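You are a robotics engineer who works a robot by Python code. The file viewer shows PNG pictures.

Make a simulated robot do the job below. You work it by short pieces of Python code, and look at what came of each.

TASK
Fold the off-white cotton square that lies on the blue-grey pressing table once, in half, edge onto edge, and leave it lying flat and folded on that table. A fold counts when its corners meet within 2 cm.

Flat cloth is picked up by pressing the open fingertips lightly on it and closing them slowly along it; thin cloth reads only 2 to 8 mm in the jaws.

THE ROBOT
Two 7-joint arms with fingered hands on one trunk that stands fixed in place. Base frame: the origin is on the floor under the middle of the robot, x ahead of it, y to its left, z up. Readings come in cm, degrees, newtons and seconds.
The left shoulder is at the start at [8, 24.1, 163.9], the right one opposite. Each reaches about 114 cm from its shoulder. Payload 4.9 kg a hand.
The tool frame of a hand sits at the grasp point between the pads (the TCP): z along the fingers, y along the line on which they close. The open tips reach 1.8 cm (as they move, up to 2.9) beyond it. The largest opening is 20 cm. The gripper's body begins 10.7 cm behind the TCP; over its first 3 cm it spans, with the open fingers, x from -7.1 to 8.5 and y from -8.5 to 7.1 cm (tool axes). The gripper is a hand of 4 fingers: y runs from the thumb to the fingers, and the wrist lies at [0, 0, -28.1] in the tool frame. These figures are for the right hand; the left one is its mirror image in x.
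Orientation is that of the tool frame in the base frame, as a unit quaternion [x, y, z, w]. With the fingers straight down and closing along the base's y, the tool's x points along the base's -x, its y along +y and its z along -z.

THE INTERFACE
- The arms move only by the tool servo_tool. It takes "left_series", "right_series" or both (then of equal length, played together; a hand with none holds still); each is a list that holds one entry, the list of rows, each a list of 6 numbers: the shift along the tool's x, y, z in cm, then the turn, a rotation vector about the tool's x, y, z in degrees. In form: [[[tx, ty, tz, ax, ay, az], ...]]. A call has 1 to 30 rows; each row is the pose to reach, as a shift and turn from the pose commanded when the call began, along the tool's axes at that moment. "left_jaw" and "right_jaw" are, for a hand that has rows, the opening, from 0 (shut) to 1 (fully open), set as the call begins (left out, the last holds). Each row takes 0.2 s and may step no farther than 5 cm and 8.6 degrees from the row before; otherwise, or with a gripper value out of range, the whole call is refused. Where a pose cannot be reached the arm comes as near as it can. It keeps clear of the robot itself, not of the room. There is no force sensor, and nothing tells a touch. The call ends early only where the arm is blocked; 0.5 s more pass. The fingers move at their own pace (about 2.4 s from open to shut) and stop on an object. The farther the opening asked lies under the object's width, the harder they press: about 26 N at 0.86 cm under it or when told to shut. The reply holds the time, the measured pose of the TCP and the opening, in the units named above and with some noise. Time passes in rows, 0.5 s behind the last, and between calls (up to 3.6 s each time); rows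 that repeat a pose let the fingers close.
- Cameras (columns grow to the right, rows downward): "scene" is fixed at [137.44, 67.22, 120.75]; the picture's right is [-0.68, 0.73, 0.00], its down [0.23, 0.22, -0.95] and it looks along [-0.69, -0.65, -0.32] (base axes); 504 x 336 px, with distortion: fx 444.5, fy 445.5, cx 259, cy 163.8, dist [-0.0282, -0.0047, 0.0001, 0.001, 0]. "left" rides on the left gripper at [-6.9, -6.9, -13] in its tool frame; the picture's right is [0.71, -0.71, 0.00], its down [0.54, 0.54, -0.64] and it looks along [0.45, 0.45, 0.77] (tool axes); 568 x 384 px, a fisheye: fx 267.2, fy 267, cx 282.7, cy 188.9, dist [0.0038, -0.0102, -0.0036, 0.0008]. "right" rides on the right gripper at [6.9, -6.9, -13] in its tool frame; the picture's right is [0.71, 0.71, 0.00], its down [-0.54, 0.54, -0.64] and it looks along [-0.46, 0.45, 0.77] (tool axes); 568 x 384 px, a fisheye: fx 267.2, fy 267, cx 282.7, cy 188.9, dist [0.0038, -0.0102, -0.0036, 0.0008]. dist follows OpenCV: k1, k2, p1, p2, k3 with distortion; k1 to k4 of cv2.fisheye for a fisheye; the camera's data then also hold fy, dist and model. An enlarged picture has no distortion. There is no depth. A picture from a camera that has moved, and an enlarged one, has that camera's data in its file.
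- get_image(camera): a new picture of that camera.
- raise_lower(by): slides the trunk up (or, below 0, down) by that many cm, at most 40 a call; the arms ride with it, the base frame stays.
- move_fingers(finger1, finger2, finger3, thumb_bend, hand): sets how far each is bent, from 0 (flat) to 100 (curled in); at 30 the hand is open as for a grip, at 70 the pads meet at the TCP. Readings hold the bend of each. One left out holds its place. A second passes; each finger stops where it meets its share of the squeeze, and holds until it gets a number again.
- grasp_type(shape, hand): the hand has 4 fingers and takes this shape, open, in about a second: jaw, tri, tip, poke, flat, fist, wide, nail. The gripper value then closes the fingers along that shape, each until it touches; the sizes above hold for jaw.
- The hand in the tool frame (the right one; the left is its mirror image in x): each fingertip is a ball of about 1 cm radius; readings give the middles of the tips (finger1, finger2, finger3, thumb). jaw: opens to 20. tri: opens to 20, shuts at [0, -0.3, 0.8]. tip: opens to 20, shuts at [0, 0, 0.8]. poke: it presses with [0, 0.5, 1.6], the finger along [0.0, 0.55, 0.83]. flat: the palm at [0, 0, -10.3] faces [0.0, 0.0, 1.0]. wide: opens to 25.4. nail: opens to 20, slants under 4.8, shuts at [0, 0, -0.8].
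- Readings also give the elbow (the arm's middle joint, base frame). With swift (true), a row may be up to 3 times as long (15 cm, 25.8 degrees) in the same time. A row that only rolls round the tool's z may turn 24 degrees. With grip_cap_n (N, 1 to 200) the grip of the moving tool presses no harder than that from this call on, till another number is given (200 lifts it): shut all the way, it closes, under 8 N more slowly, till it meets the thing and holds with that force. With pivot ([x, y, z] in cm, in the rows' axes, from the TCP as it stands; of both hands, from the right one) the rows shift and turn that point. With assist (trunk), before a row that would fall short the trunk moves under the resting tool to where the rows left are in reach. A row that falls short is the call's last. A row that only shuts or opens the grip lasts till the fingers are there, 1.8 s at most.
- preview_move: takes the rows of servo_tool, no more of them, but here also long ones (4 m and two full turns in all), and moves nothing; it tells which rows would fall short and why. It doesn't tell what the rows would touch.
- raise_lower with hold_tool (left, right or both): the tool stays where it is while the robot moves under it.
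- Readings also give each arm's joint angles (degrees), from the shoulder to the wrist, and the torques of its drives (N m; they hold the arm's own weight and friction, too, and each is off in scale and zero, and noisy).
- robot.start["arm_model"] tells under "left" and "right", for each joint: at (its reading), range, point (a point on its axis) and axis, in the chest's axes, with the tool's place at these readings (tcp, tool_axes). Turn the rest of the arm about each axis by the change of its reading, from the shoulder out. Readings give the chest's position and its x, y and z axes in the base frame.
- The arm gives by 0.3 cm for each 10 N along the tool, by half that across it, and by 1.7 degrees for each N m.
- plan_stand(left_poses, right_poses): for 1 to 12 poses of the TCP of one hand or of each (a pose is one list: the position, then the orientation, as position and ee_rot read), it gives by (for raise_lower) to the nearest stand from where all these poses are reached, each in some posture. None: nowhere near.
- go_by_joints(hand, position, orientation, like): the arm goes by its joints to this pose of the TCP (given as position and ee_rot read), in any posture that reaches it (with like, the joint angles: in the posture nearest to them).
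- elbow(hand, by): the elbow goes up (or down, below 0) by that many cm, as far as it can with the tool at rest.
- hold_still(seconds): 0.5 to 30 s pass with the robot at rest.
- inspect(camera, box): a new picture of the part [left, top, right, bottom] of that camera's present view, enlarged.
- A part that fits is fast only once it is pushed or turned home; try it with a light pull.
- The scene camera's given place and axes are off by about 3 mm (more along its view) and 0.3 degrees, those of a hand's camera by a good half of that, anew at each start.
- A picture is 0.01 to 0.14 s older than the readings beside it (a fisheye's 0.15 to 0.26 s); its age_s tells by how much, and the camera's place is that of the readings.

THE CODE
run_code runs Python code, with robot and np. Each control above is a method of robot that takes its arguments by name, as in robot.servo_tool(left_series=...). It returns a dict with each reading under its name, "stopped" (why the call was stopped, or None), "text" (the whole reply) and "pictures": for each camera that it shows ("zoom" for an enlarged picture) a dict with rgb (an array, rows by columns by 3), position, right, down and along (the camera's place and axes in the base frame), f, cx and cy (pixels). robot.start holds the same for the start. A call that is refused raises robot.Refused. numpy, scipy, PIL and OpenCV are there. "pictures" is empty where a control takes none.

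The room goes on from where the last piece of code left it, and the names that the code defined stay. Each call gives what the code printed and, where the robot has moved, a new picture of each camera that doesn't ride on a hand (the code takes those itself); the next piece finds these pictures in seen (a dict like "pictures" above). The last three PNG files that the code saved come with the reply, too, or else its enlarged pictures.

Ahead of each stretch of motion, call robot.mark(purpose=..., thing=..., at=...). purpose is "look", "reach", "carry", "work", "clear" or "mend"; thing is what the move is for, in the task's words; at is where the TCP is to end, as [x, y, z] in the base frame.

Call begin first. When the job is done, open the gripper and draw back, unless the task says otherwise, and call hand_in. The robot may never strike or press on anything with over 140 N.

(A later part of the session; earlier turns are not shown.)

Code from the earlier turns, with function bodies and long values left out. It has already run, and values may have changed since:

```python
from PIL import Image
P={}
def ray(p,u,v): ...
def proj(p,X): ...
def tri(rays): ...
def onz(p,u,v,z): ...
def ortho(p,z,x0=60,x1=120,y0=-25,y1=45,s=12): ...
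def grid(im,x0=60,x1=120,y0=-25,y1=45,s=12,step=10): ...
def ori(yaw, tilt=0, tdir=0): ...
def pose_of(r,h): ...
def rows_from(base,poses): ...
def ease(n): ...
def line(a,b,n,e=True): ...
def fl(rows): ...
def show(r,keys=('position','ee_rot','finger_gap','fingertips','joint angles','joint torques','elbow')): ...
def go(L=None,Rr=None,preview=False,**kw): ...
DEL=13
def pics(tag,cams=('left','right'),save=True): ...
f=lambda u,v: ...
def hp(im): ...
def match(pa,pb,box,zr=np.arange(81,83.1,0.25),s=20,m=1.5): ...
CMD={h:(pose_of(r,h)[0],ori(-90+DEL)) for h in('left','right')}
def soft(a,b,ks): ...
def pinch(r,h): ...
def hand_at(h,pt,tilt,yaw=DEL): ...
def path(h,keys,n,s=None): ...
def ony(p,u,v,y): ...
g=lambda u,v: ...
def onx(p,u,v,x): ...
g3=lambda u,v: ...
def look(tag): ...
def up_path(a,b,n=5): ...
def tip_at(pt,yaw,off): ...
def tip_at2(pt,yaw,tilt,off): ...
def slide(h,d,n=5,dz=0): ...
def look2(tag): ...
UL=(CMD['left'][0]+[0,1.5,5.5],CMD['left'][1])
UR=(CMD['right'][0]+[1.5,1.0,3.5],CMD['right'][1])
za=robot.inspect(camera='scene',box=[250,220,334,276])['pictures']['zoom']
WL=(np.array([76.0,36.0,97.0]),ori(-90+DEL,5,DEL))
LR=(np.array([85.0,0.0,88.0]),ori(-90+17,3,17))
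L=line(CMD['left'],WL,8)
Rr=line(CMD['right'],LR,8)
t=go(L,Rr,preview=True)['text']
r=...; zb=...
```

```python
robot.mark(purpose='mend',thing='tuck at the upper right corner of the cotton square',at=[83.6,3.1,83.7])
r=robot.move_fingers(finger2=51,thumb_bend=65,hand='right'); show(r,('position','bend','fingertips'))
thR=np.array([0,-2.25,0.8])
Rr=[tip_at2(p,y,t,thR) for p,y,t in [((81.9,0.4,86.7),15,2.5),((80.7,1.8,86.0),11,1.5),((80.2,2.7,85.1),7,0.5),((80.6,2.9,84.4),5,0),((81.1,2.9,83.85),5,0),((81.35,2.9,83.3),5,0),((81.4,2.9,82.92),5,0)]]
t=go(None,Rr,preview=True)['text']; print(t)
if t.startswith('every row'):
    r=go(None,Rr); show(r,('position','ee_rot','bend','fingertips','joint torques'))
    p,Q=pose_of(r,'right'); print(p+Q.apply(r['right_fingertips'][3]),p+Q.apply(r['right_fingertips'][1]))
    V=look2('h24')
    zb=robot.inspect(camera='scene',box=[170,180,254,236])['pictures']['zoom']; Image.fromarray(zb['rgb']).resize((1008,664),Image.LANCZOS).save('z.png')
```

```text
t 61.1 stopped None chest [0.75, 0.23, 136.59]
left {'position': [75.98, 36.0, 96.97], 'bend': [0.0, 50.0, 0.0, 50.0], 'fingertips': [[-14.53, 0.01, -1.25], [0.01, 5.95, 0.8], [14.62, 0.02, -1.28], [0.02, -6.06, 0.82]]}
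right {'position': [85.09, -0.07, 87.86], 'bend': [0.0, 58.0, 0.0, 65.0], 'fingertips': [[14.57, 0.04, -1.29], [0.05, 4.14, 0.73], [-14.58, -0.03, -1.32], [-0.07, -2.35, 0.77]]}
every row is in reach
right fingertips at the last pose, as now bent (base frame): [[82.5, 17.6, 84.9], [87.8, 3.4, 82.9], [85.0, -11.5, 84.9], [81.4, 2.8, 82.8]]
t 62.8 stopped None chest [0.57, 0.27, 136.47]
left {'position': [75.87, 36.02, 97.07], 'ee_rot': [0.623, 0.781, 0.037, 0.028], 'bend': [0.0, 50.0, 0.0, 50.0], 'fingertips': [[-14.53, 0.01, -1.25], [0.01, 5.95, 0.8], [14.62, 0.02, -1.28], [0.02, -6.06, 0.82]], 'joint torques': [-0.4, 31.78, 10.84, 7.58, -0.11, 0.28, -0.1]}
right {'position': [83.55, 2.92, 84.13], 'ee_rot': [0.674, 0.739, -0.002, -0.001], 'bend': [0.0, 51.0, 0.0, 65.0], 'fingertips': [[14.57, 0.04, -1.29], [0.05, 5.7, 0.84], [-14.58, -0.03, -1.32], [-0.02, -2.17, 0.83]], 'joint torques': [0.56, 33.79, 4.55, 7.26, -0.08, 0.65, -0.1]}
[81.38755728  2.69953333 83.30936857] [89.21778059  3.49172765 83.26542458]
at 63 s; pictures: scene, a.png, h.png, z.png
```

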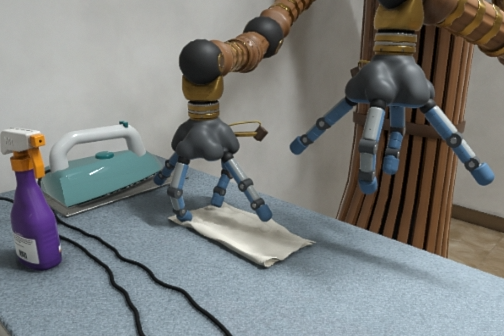

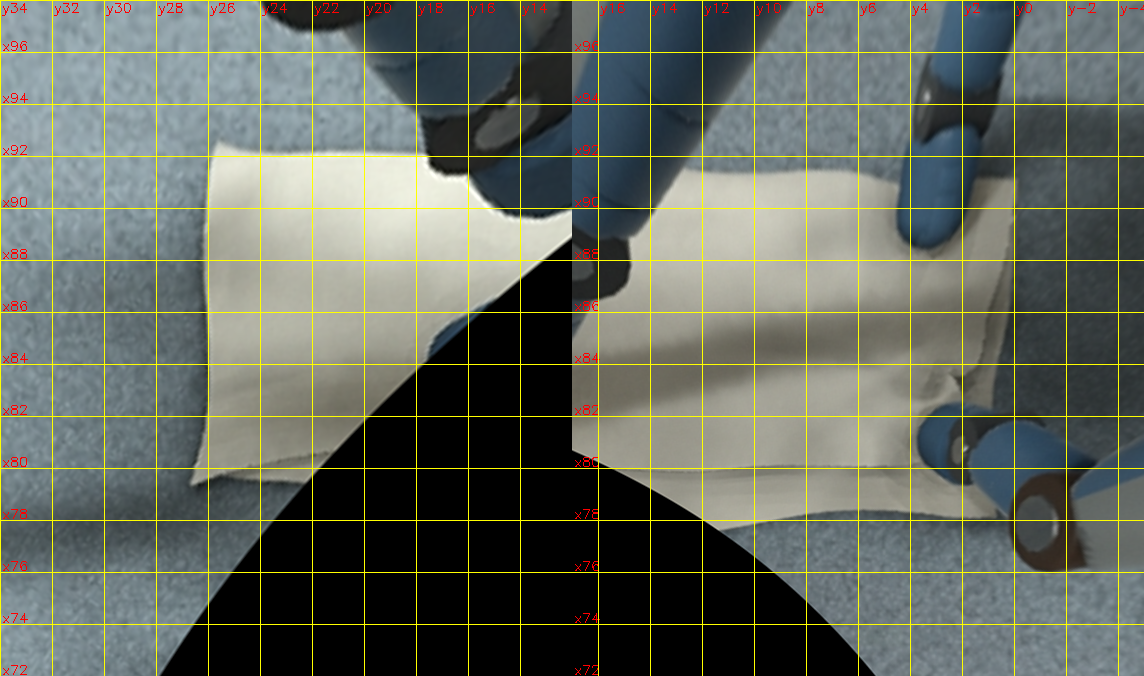

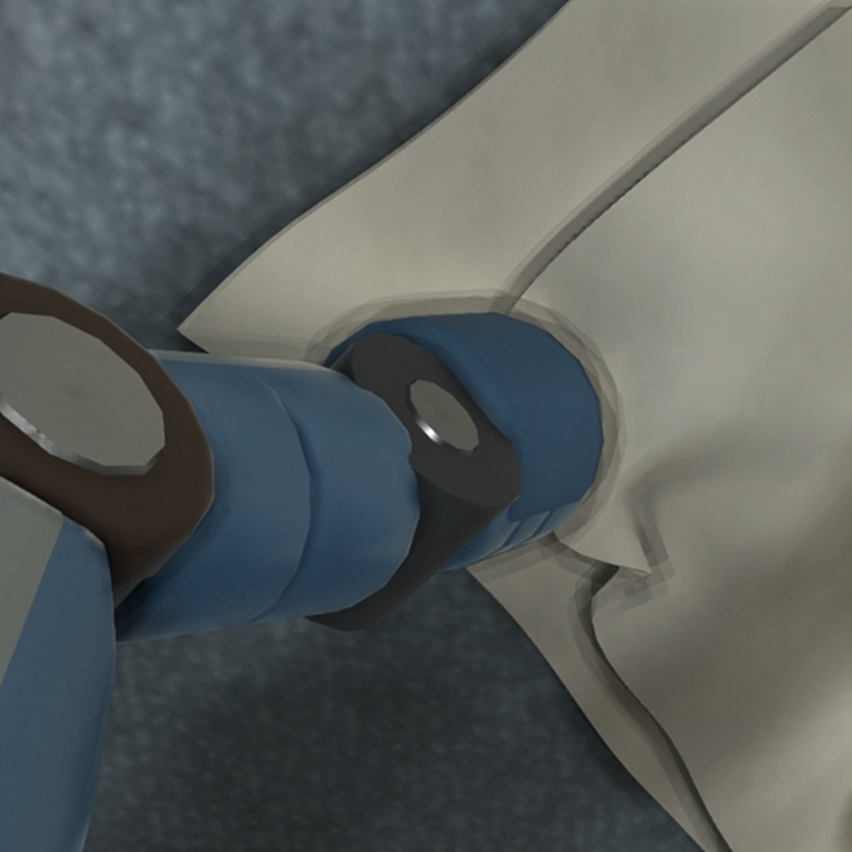

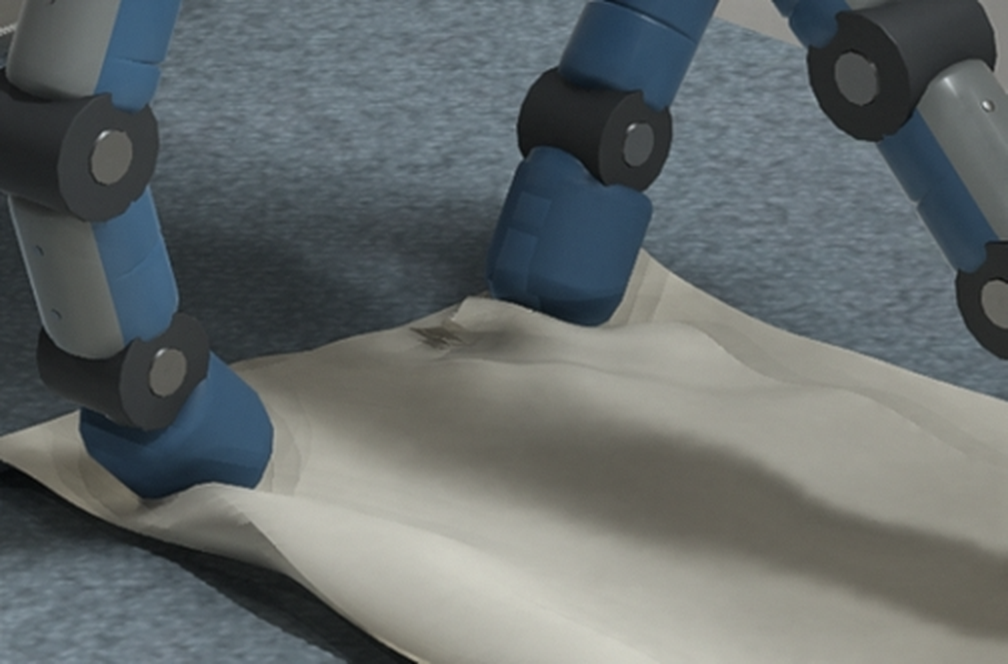

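```python
robot.mark(purpose='mend',thing='stroke the upper right corner of the cotton square onto the lower one',at=[83.6,3.0,84.0])
r=robot.move_fingers(thumb_bend=54,hand='right'); show(r,('position','bend','fingertips','joint torques'))
p,Q=pose_of(r,'right'); print(p+Q.apply(r['right_fingertips'][3]),p+Q.apply(r['right_fingertips'][1]))
V=look2('h25')
zb=robot.inspect(camera='scene',box=[170,180,254,236])['pictures']['zoom']; Image.fromarray(zb['rgb']).resize((1008,664),Image.LANCZOS).save('z.png')
```

```text
t 64.0 stopped None chest [0.79, 0.26, 136.59]
left {'position': [76.04, 36.08, 97.09], 'bend': [0.0, 50.0, 0.0, 50.0], 'fingertips': [[-14.53, 0.01, -1.25], [0.01, 5.95, 0.8], [14.62, 0.02, -1.28], [0.02, -6.06, 0.82]], 'joint torques': [-0.02, 31.65, 11.09, 8.17, -0.05, 0.17, -0.04]}
right {'position': [83.89, 2.99, 84.04], 'bend': [0.0, 52.0, 0.0, 56.0], 'fingertips': [[14.57, 0.04, -1.29], [-0.06, 5.45, 0.74], [-14.58, -0.03, -1.32], [0.02, -3.93, 0.62]], 'joint torques': [-0.46, 33.73, 4.49, 7.81, 0.51, -0.5, -0.12]}
[79.97832705  2.64927194 83.39780135] [89.32658516  3.43079833 83.33081836]
at 64 s; pictures: scene, a.png, h.png, z.png
```

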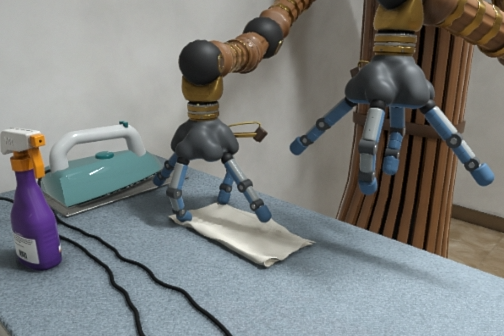

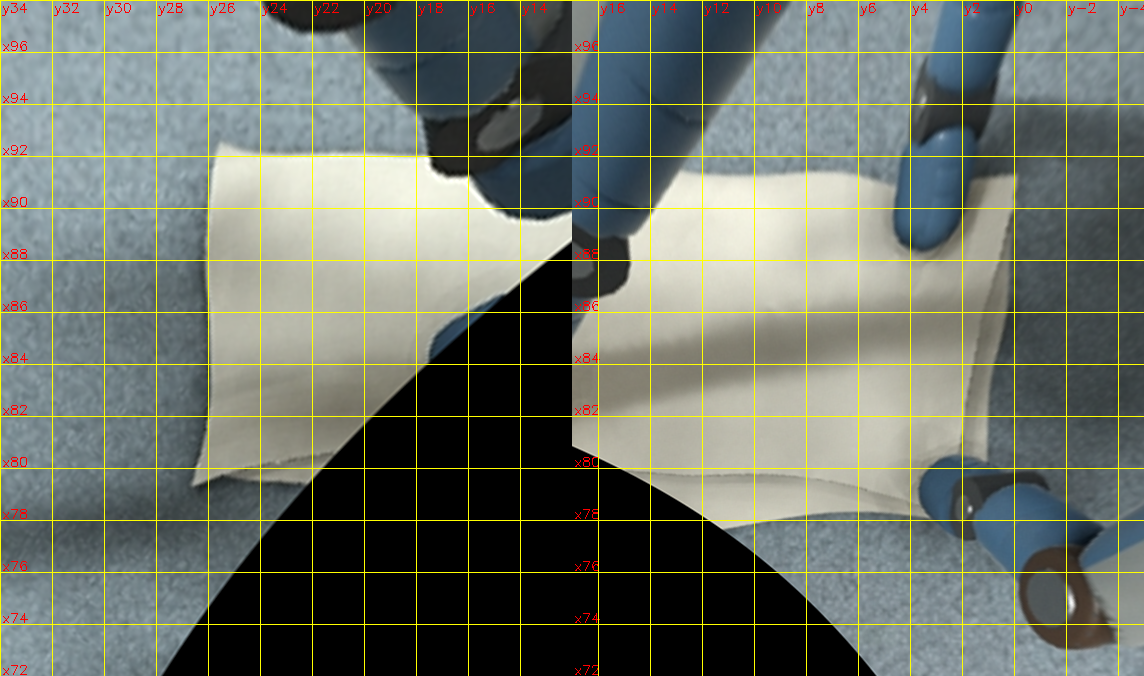

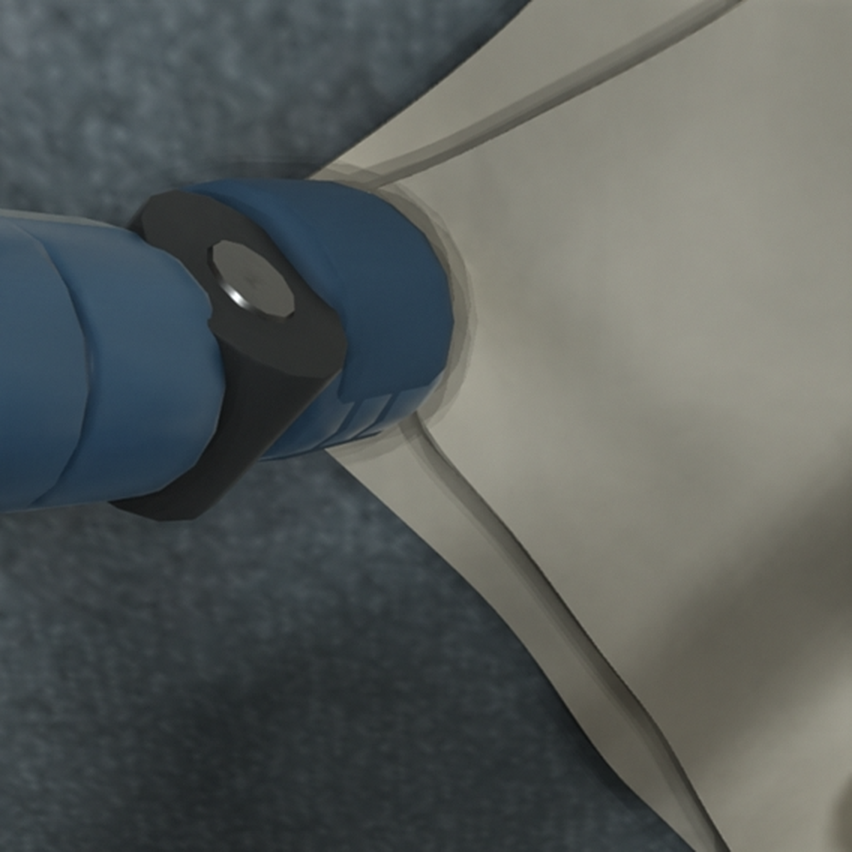

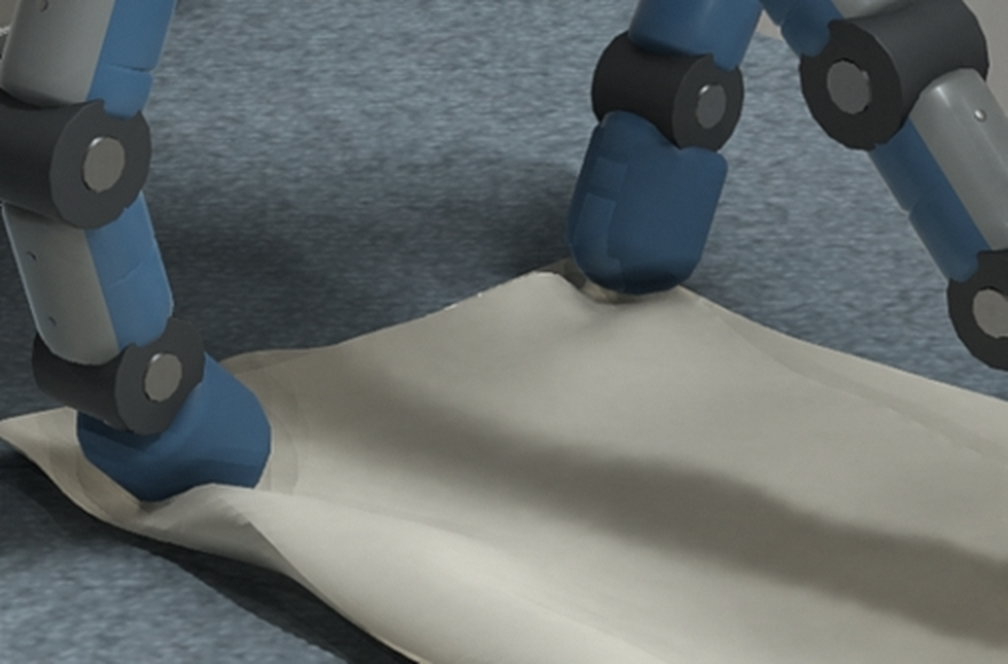

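```python
a=CMD['right']
Rr=[(a[0]+np.array(d),ori(-90+y,t,y)) for d,y,t in [((0,0,0.7),5,0),((0,0,2.0),5,0),((-0.4,-0.4,4.2),5,0),((-1.6,-1.3,6.8),6,1),((-3.2,-2.3,9.2),7,2),((-4.6,-3.0,11.0),8,3),((-5.4,-3.4,12.0),8,3)]]
t=go(None,Rr,preview=True)['text']; print(t)
if t.startswith('every row'):
    robot.mark(purpose='clear',thing='folded cotton square',at=[round(float(v),1) for v in Rr[-1][0]])
    r=go(None,Rr); show(r,('position','bend','fingertips'))
    V=look2('h26')
    Image.fromarray(V['H']['right']['rgb']).resize((1136,768),Image.LANCZOS).save('h.png')
```

```text
every row is in reach
right fingertips at the last pose, as now bent (base frame): [[76.2, 14.0, 96.9], [83.8, 0.4, 95.1], [80.3, -14.9, 96.9], [73.9, -1.0, 94.7]]
t 66.1 stopped None chest [0.83, 0.23, 136.59]
left {'position': [76.06, 36.08, 97.08], 'bend': [0.0, 50.0, 0.0, 50.0], 'fingertips': [[-14.53, 0.01, -1.25], [0.01, 5.95, 0.8], [14.62, 0.02, -1.28], [0.02, -6.06, 0.82]]}
right {'position': [78.32, -0.54, 95.62], 'bend': [0.0, 51.0, 0.0, 54.0], 'fingertips': [[14.57, 0.04, -1.29], [0.02, 5.76, 0.81], [-14.58, -0.03, -1.32], [-0.02, -5.01, 0.74]]}
at 66 s; pictures: scene, a.png, z.png, h.png
```

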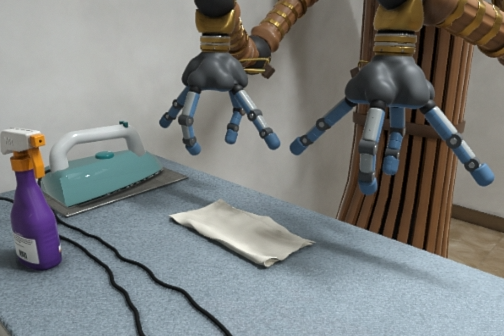

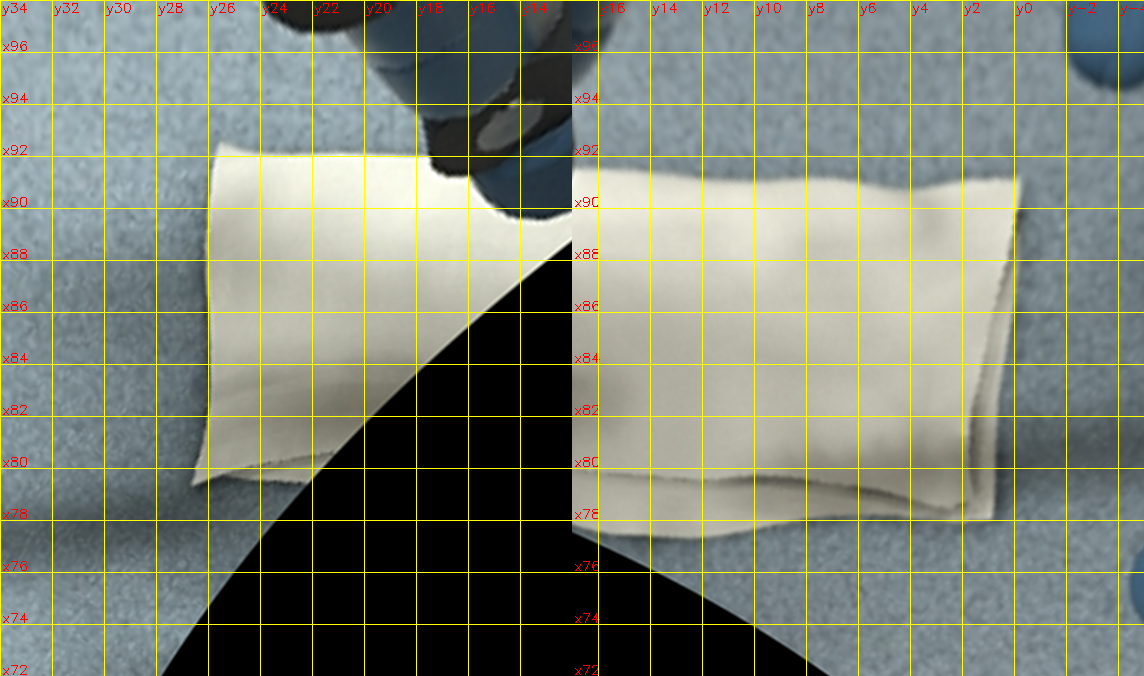

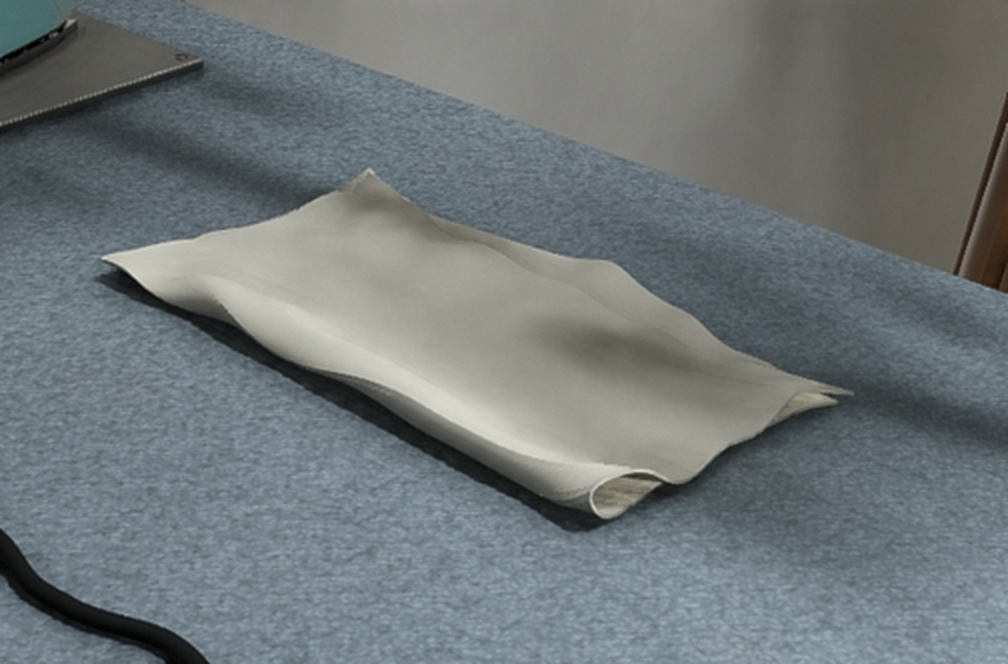

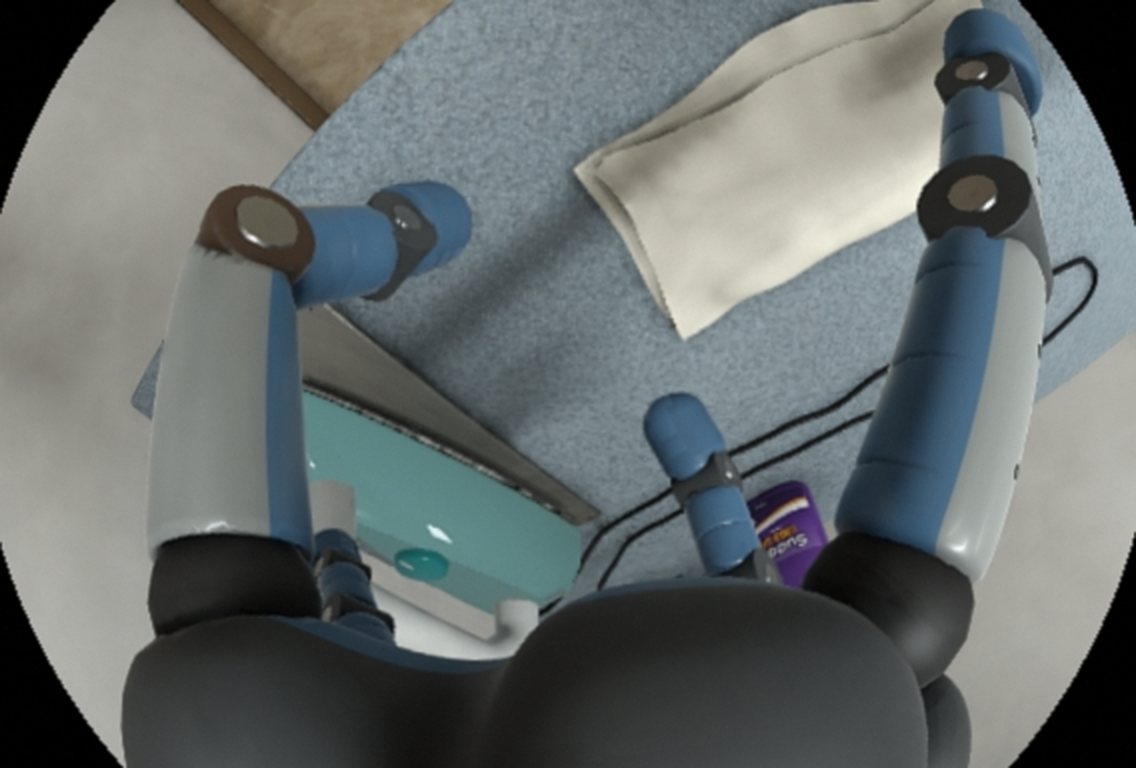

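```python
sR=robot.inspect(camera='scene',box=[180,180,264,236])['pictures']['zoom']; sL=robot.inspect(camera='scene',box=[250,220,334,276])['pictures']['zoom']
hR=robot.inspect(camera='right',box=[255,45,350,140])['pictures']['zoom']
uv=proj(V['H']['left'],[79.6,26.4,82.6])[0]; print(uv)
x0=int(np.clip(uv[0]-48,0,470)); y0=int(max(uv[1]-48,0))
hL=robot.inspect(camera='left',box=[x0,y0,x0+95,y0+95])['pictures']['zoom']
Image.fromarray(np.hstack([sL['rgb'],sR['rgb']])).resize((2016,664),Image.LANCZOS).save('z.png')
Image.fromarray(np.hstack([hL['rgb'],hR['rgb']])).save('h.png')
now=robot.get_image(camera='scene')['pictures']['scene']['rgb']
Image.fromarray(((now.astype(int)+P['scene']['rgb'])//2).astype(np.uint8)).resize((1008,672),Image.LANCZOS).save('a.png')
```

```text
[208.62778157  31.07427254]
at 66 s; pictures: h.png, a.png
```

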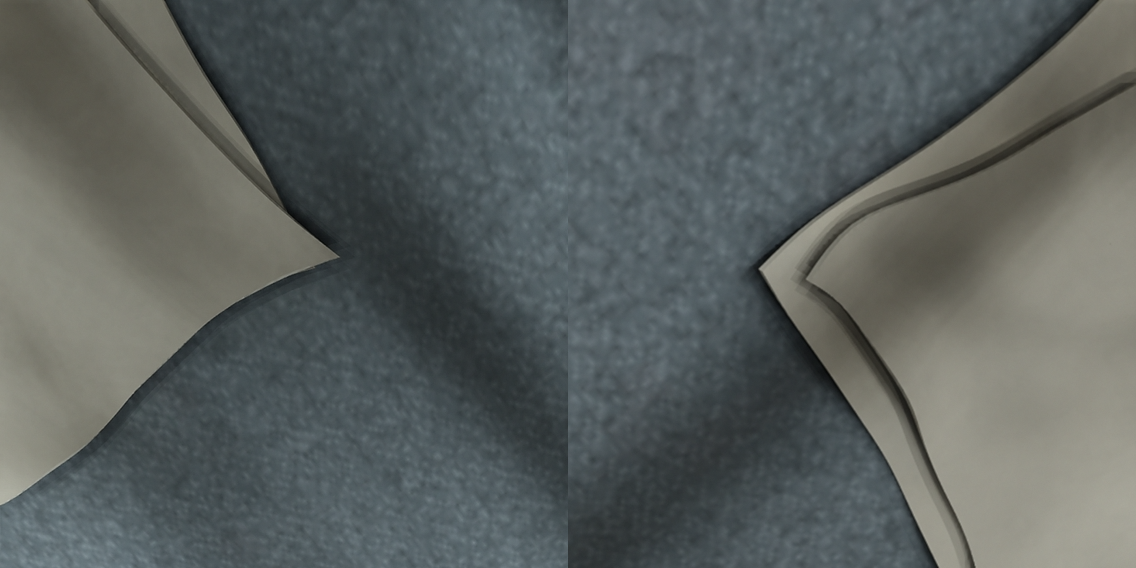

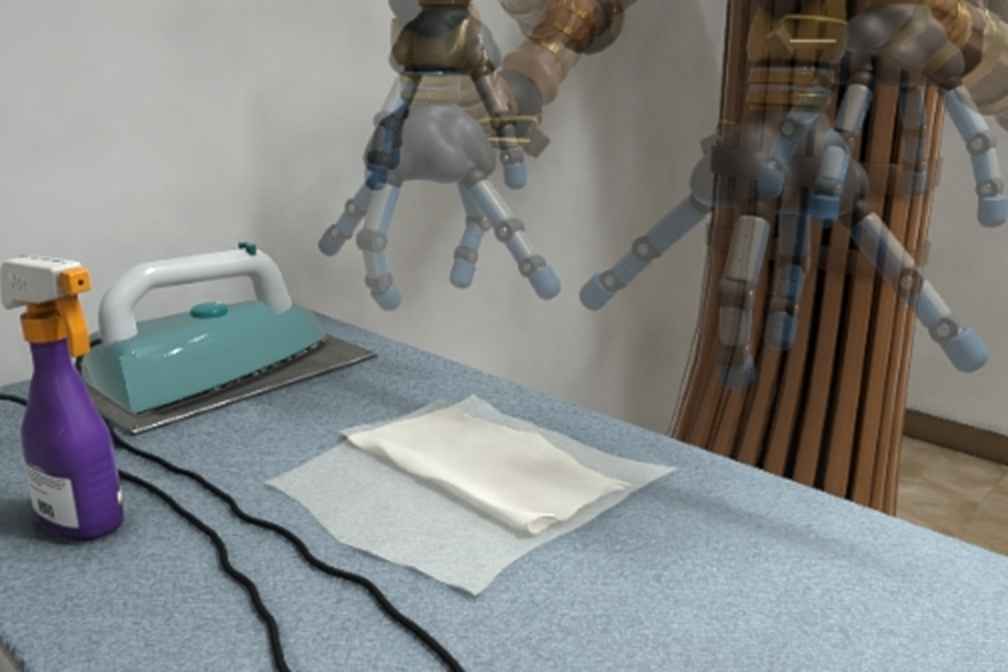

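```python
Image.fromarray(np.vstack([sL['rgb'],sR['rgb']])).resize((1008,1328),Image.LANCZOS).save('z3.png')
for z in (83.0,83.4):
    lo_=onz(hR,759-568,267,z)
    for dz in (0.2,0.6):
        u=onz(hR,807-568,280,z+dz); print('right',lo_.round(1),u.round(1),np.linalg.norm(u-lo_).round(2))
uL,e=tri([ray(hL,339,257),ray(sL,*f(788,927-664))]); print('left upper',uL,e)
for z in (82.3,82.6):
    l=onz(sL,*f(750,948-664),z); print('left lower',l.round(1),np.linalg.norm(l-uL).round(2))
```

```text
right [78.   0.9 83. ] [78.7  1.6 83.2] 0.93
right [78.   0.9 83. ] [78.5  1.6 83.6] 1.05
right [77.9  1.  83.4] [78.5  1.6 83.6] 0.92
right [77.9  1.  83.4] [78.4  1.7 84. ] 1.03
left upper [79.28789343 26.67656762 82.79743035] [np.float64(0.071035601913883), np.float64(0.07103560191387083)]
left lower [79.5 26.  82.3] 0.83
left lower [79.9 26.4 82.6] 0.73
at 66 s; pictures: z3.png
```

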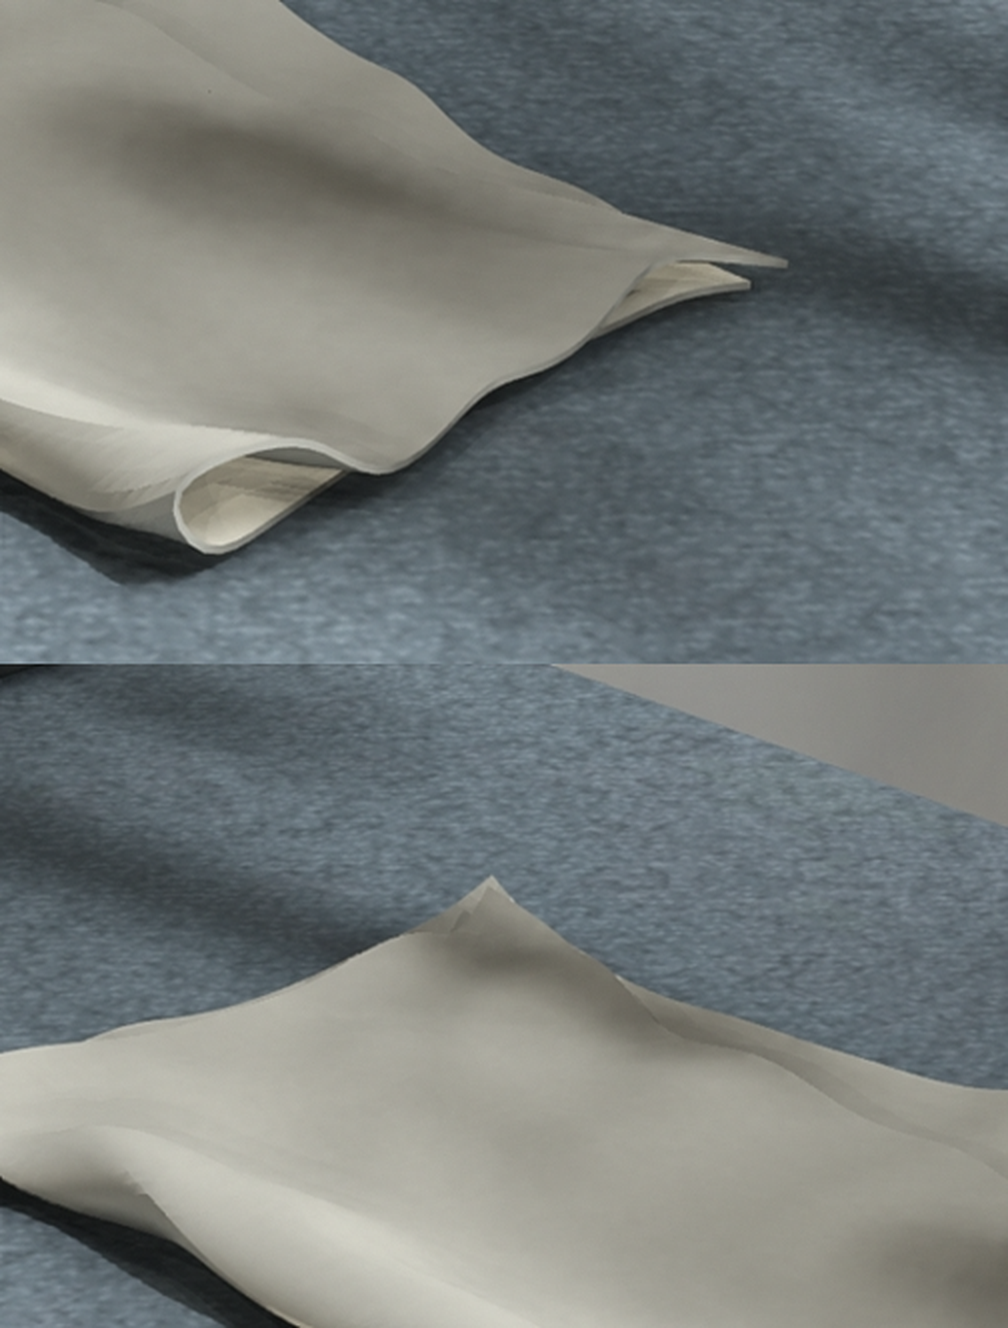

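Request:
hand_in()

```text
Handed in.
```

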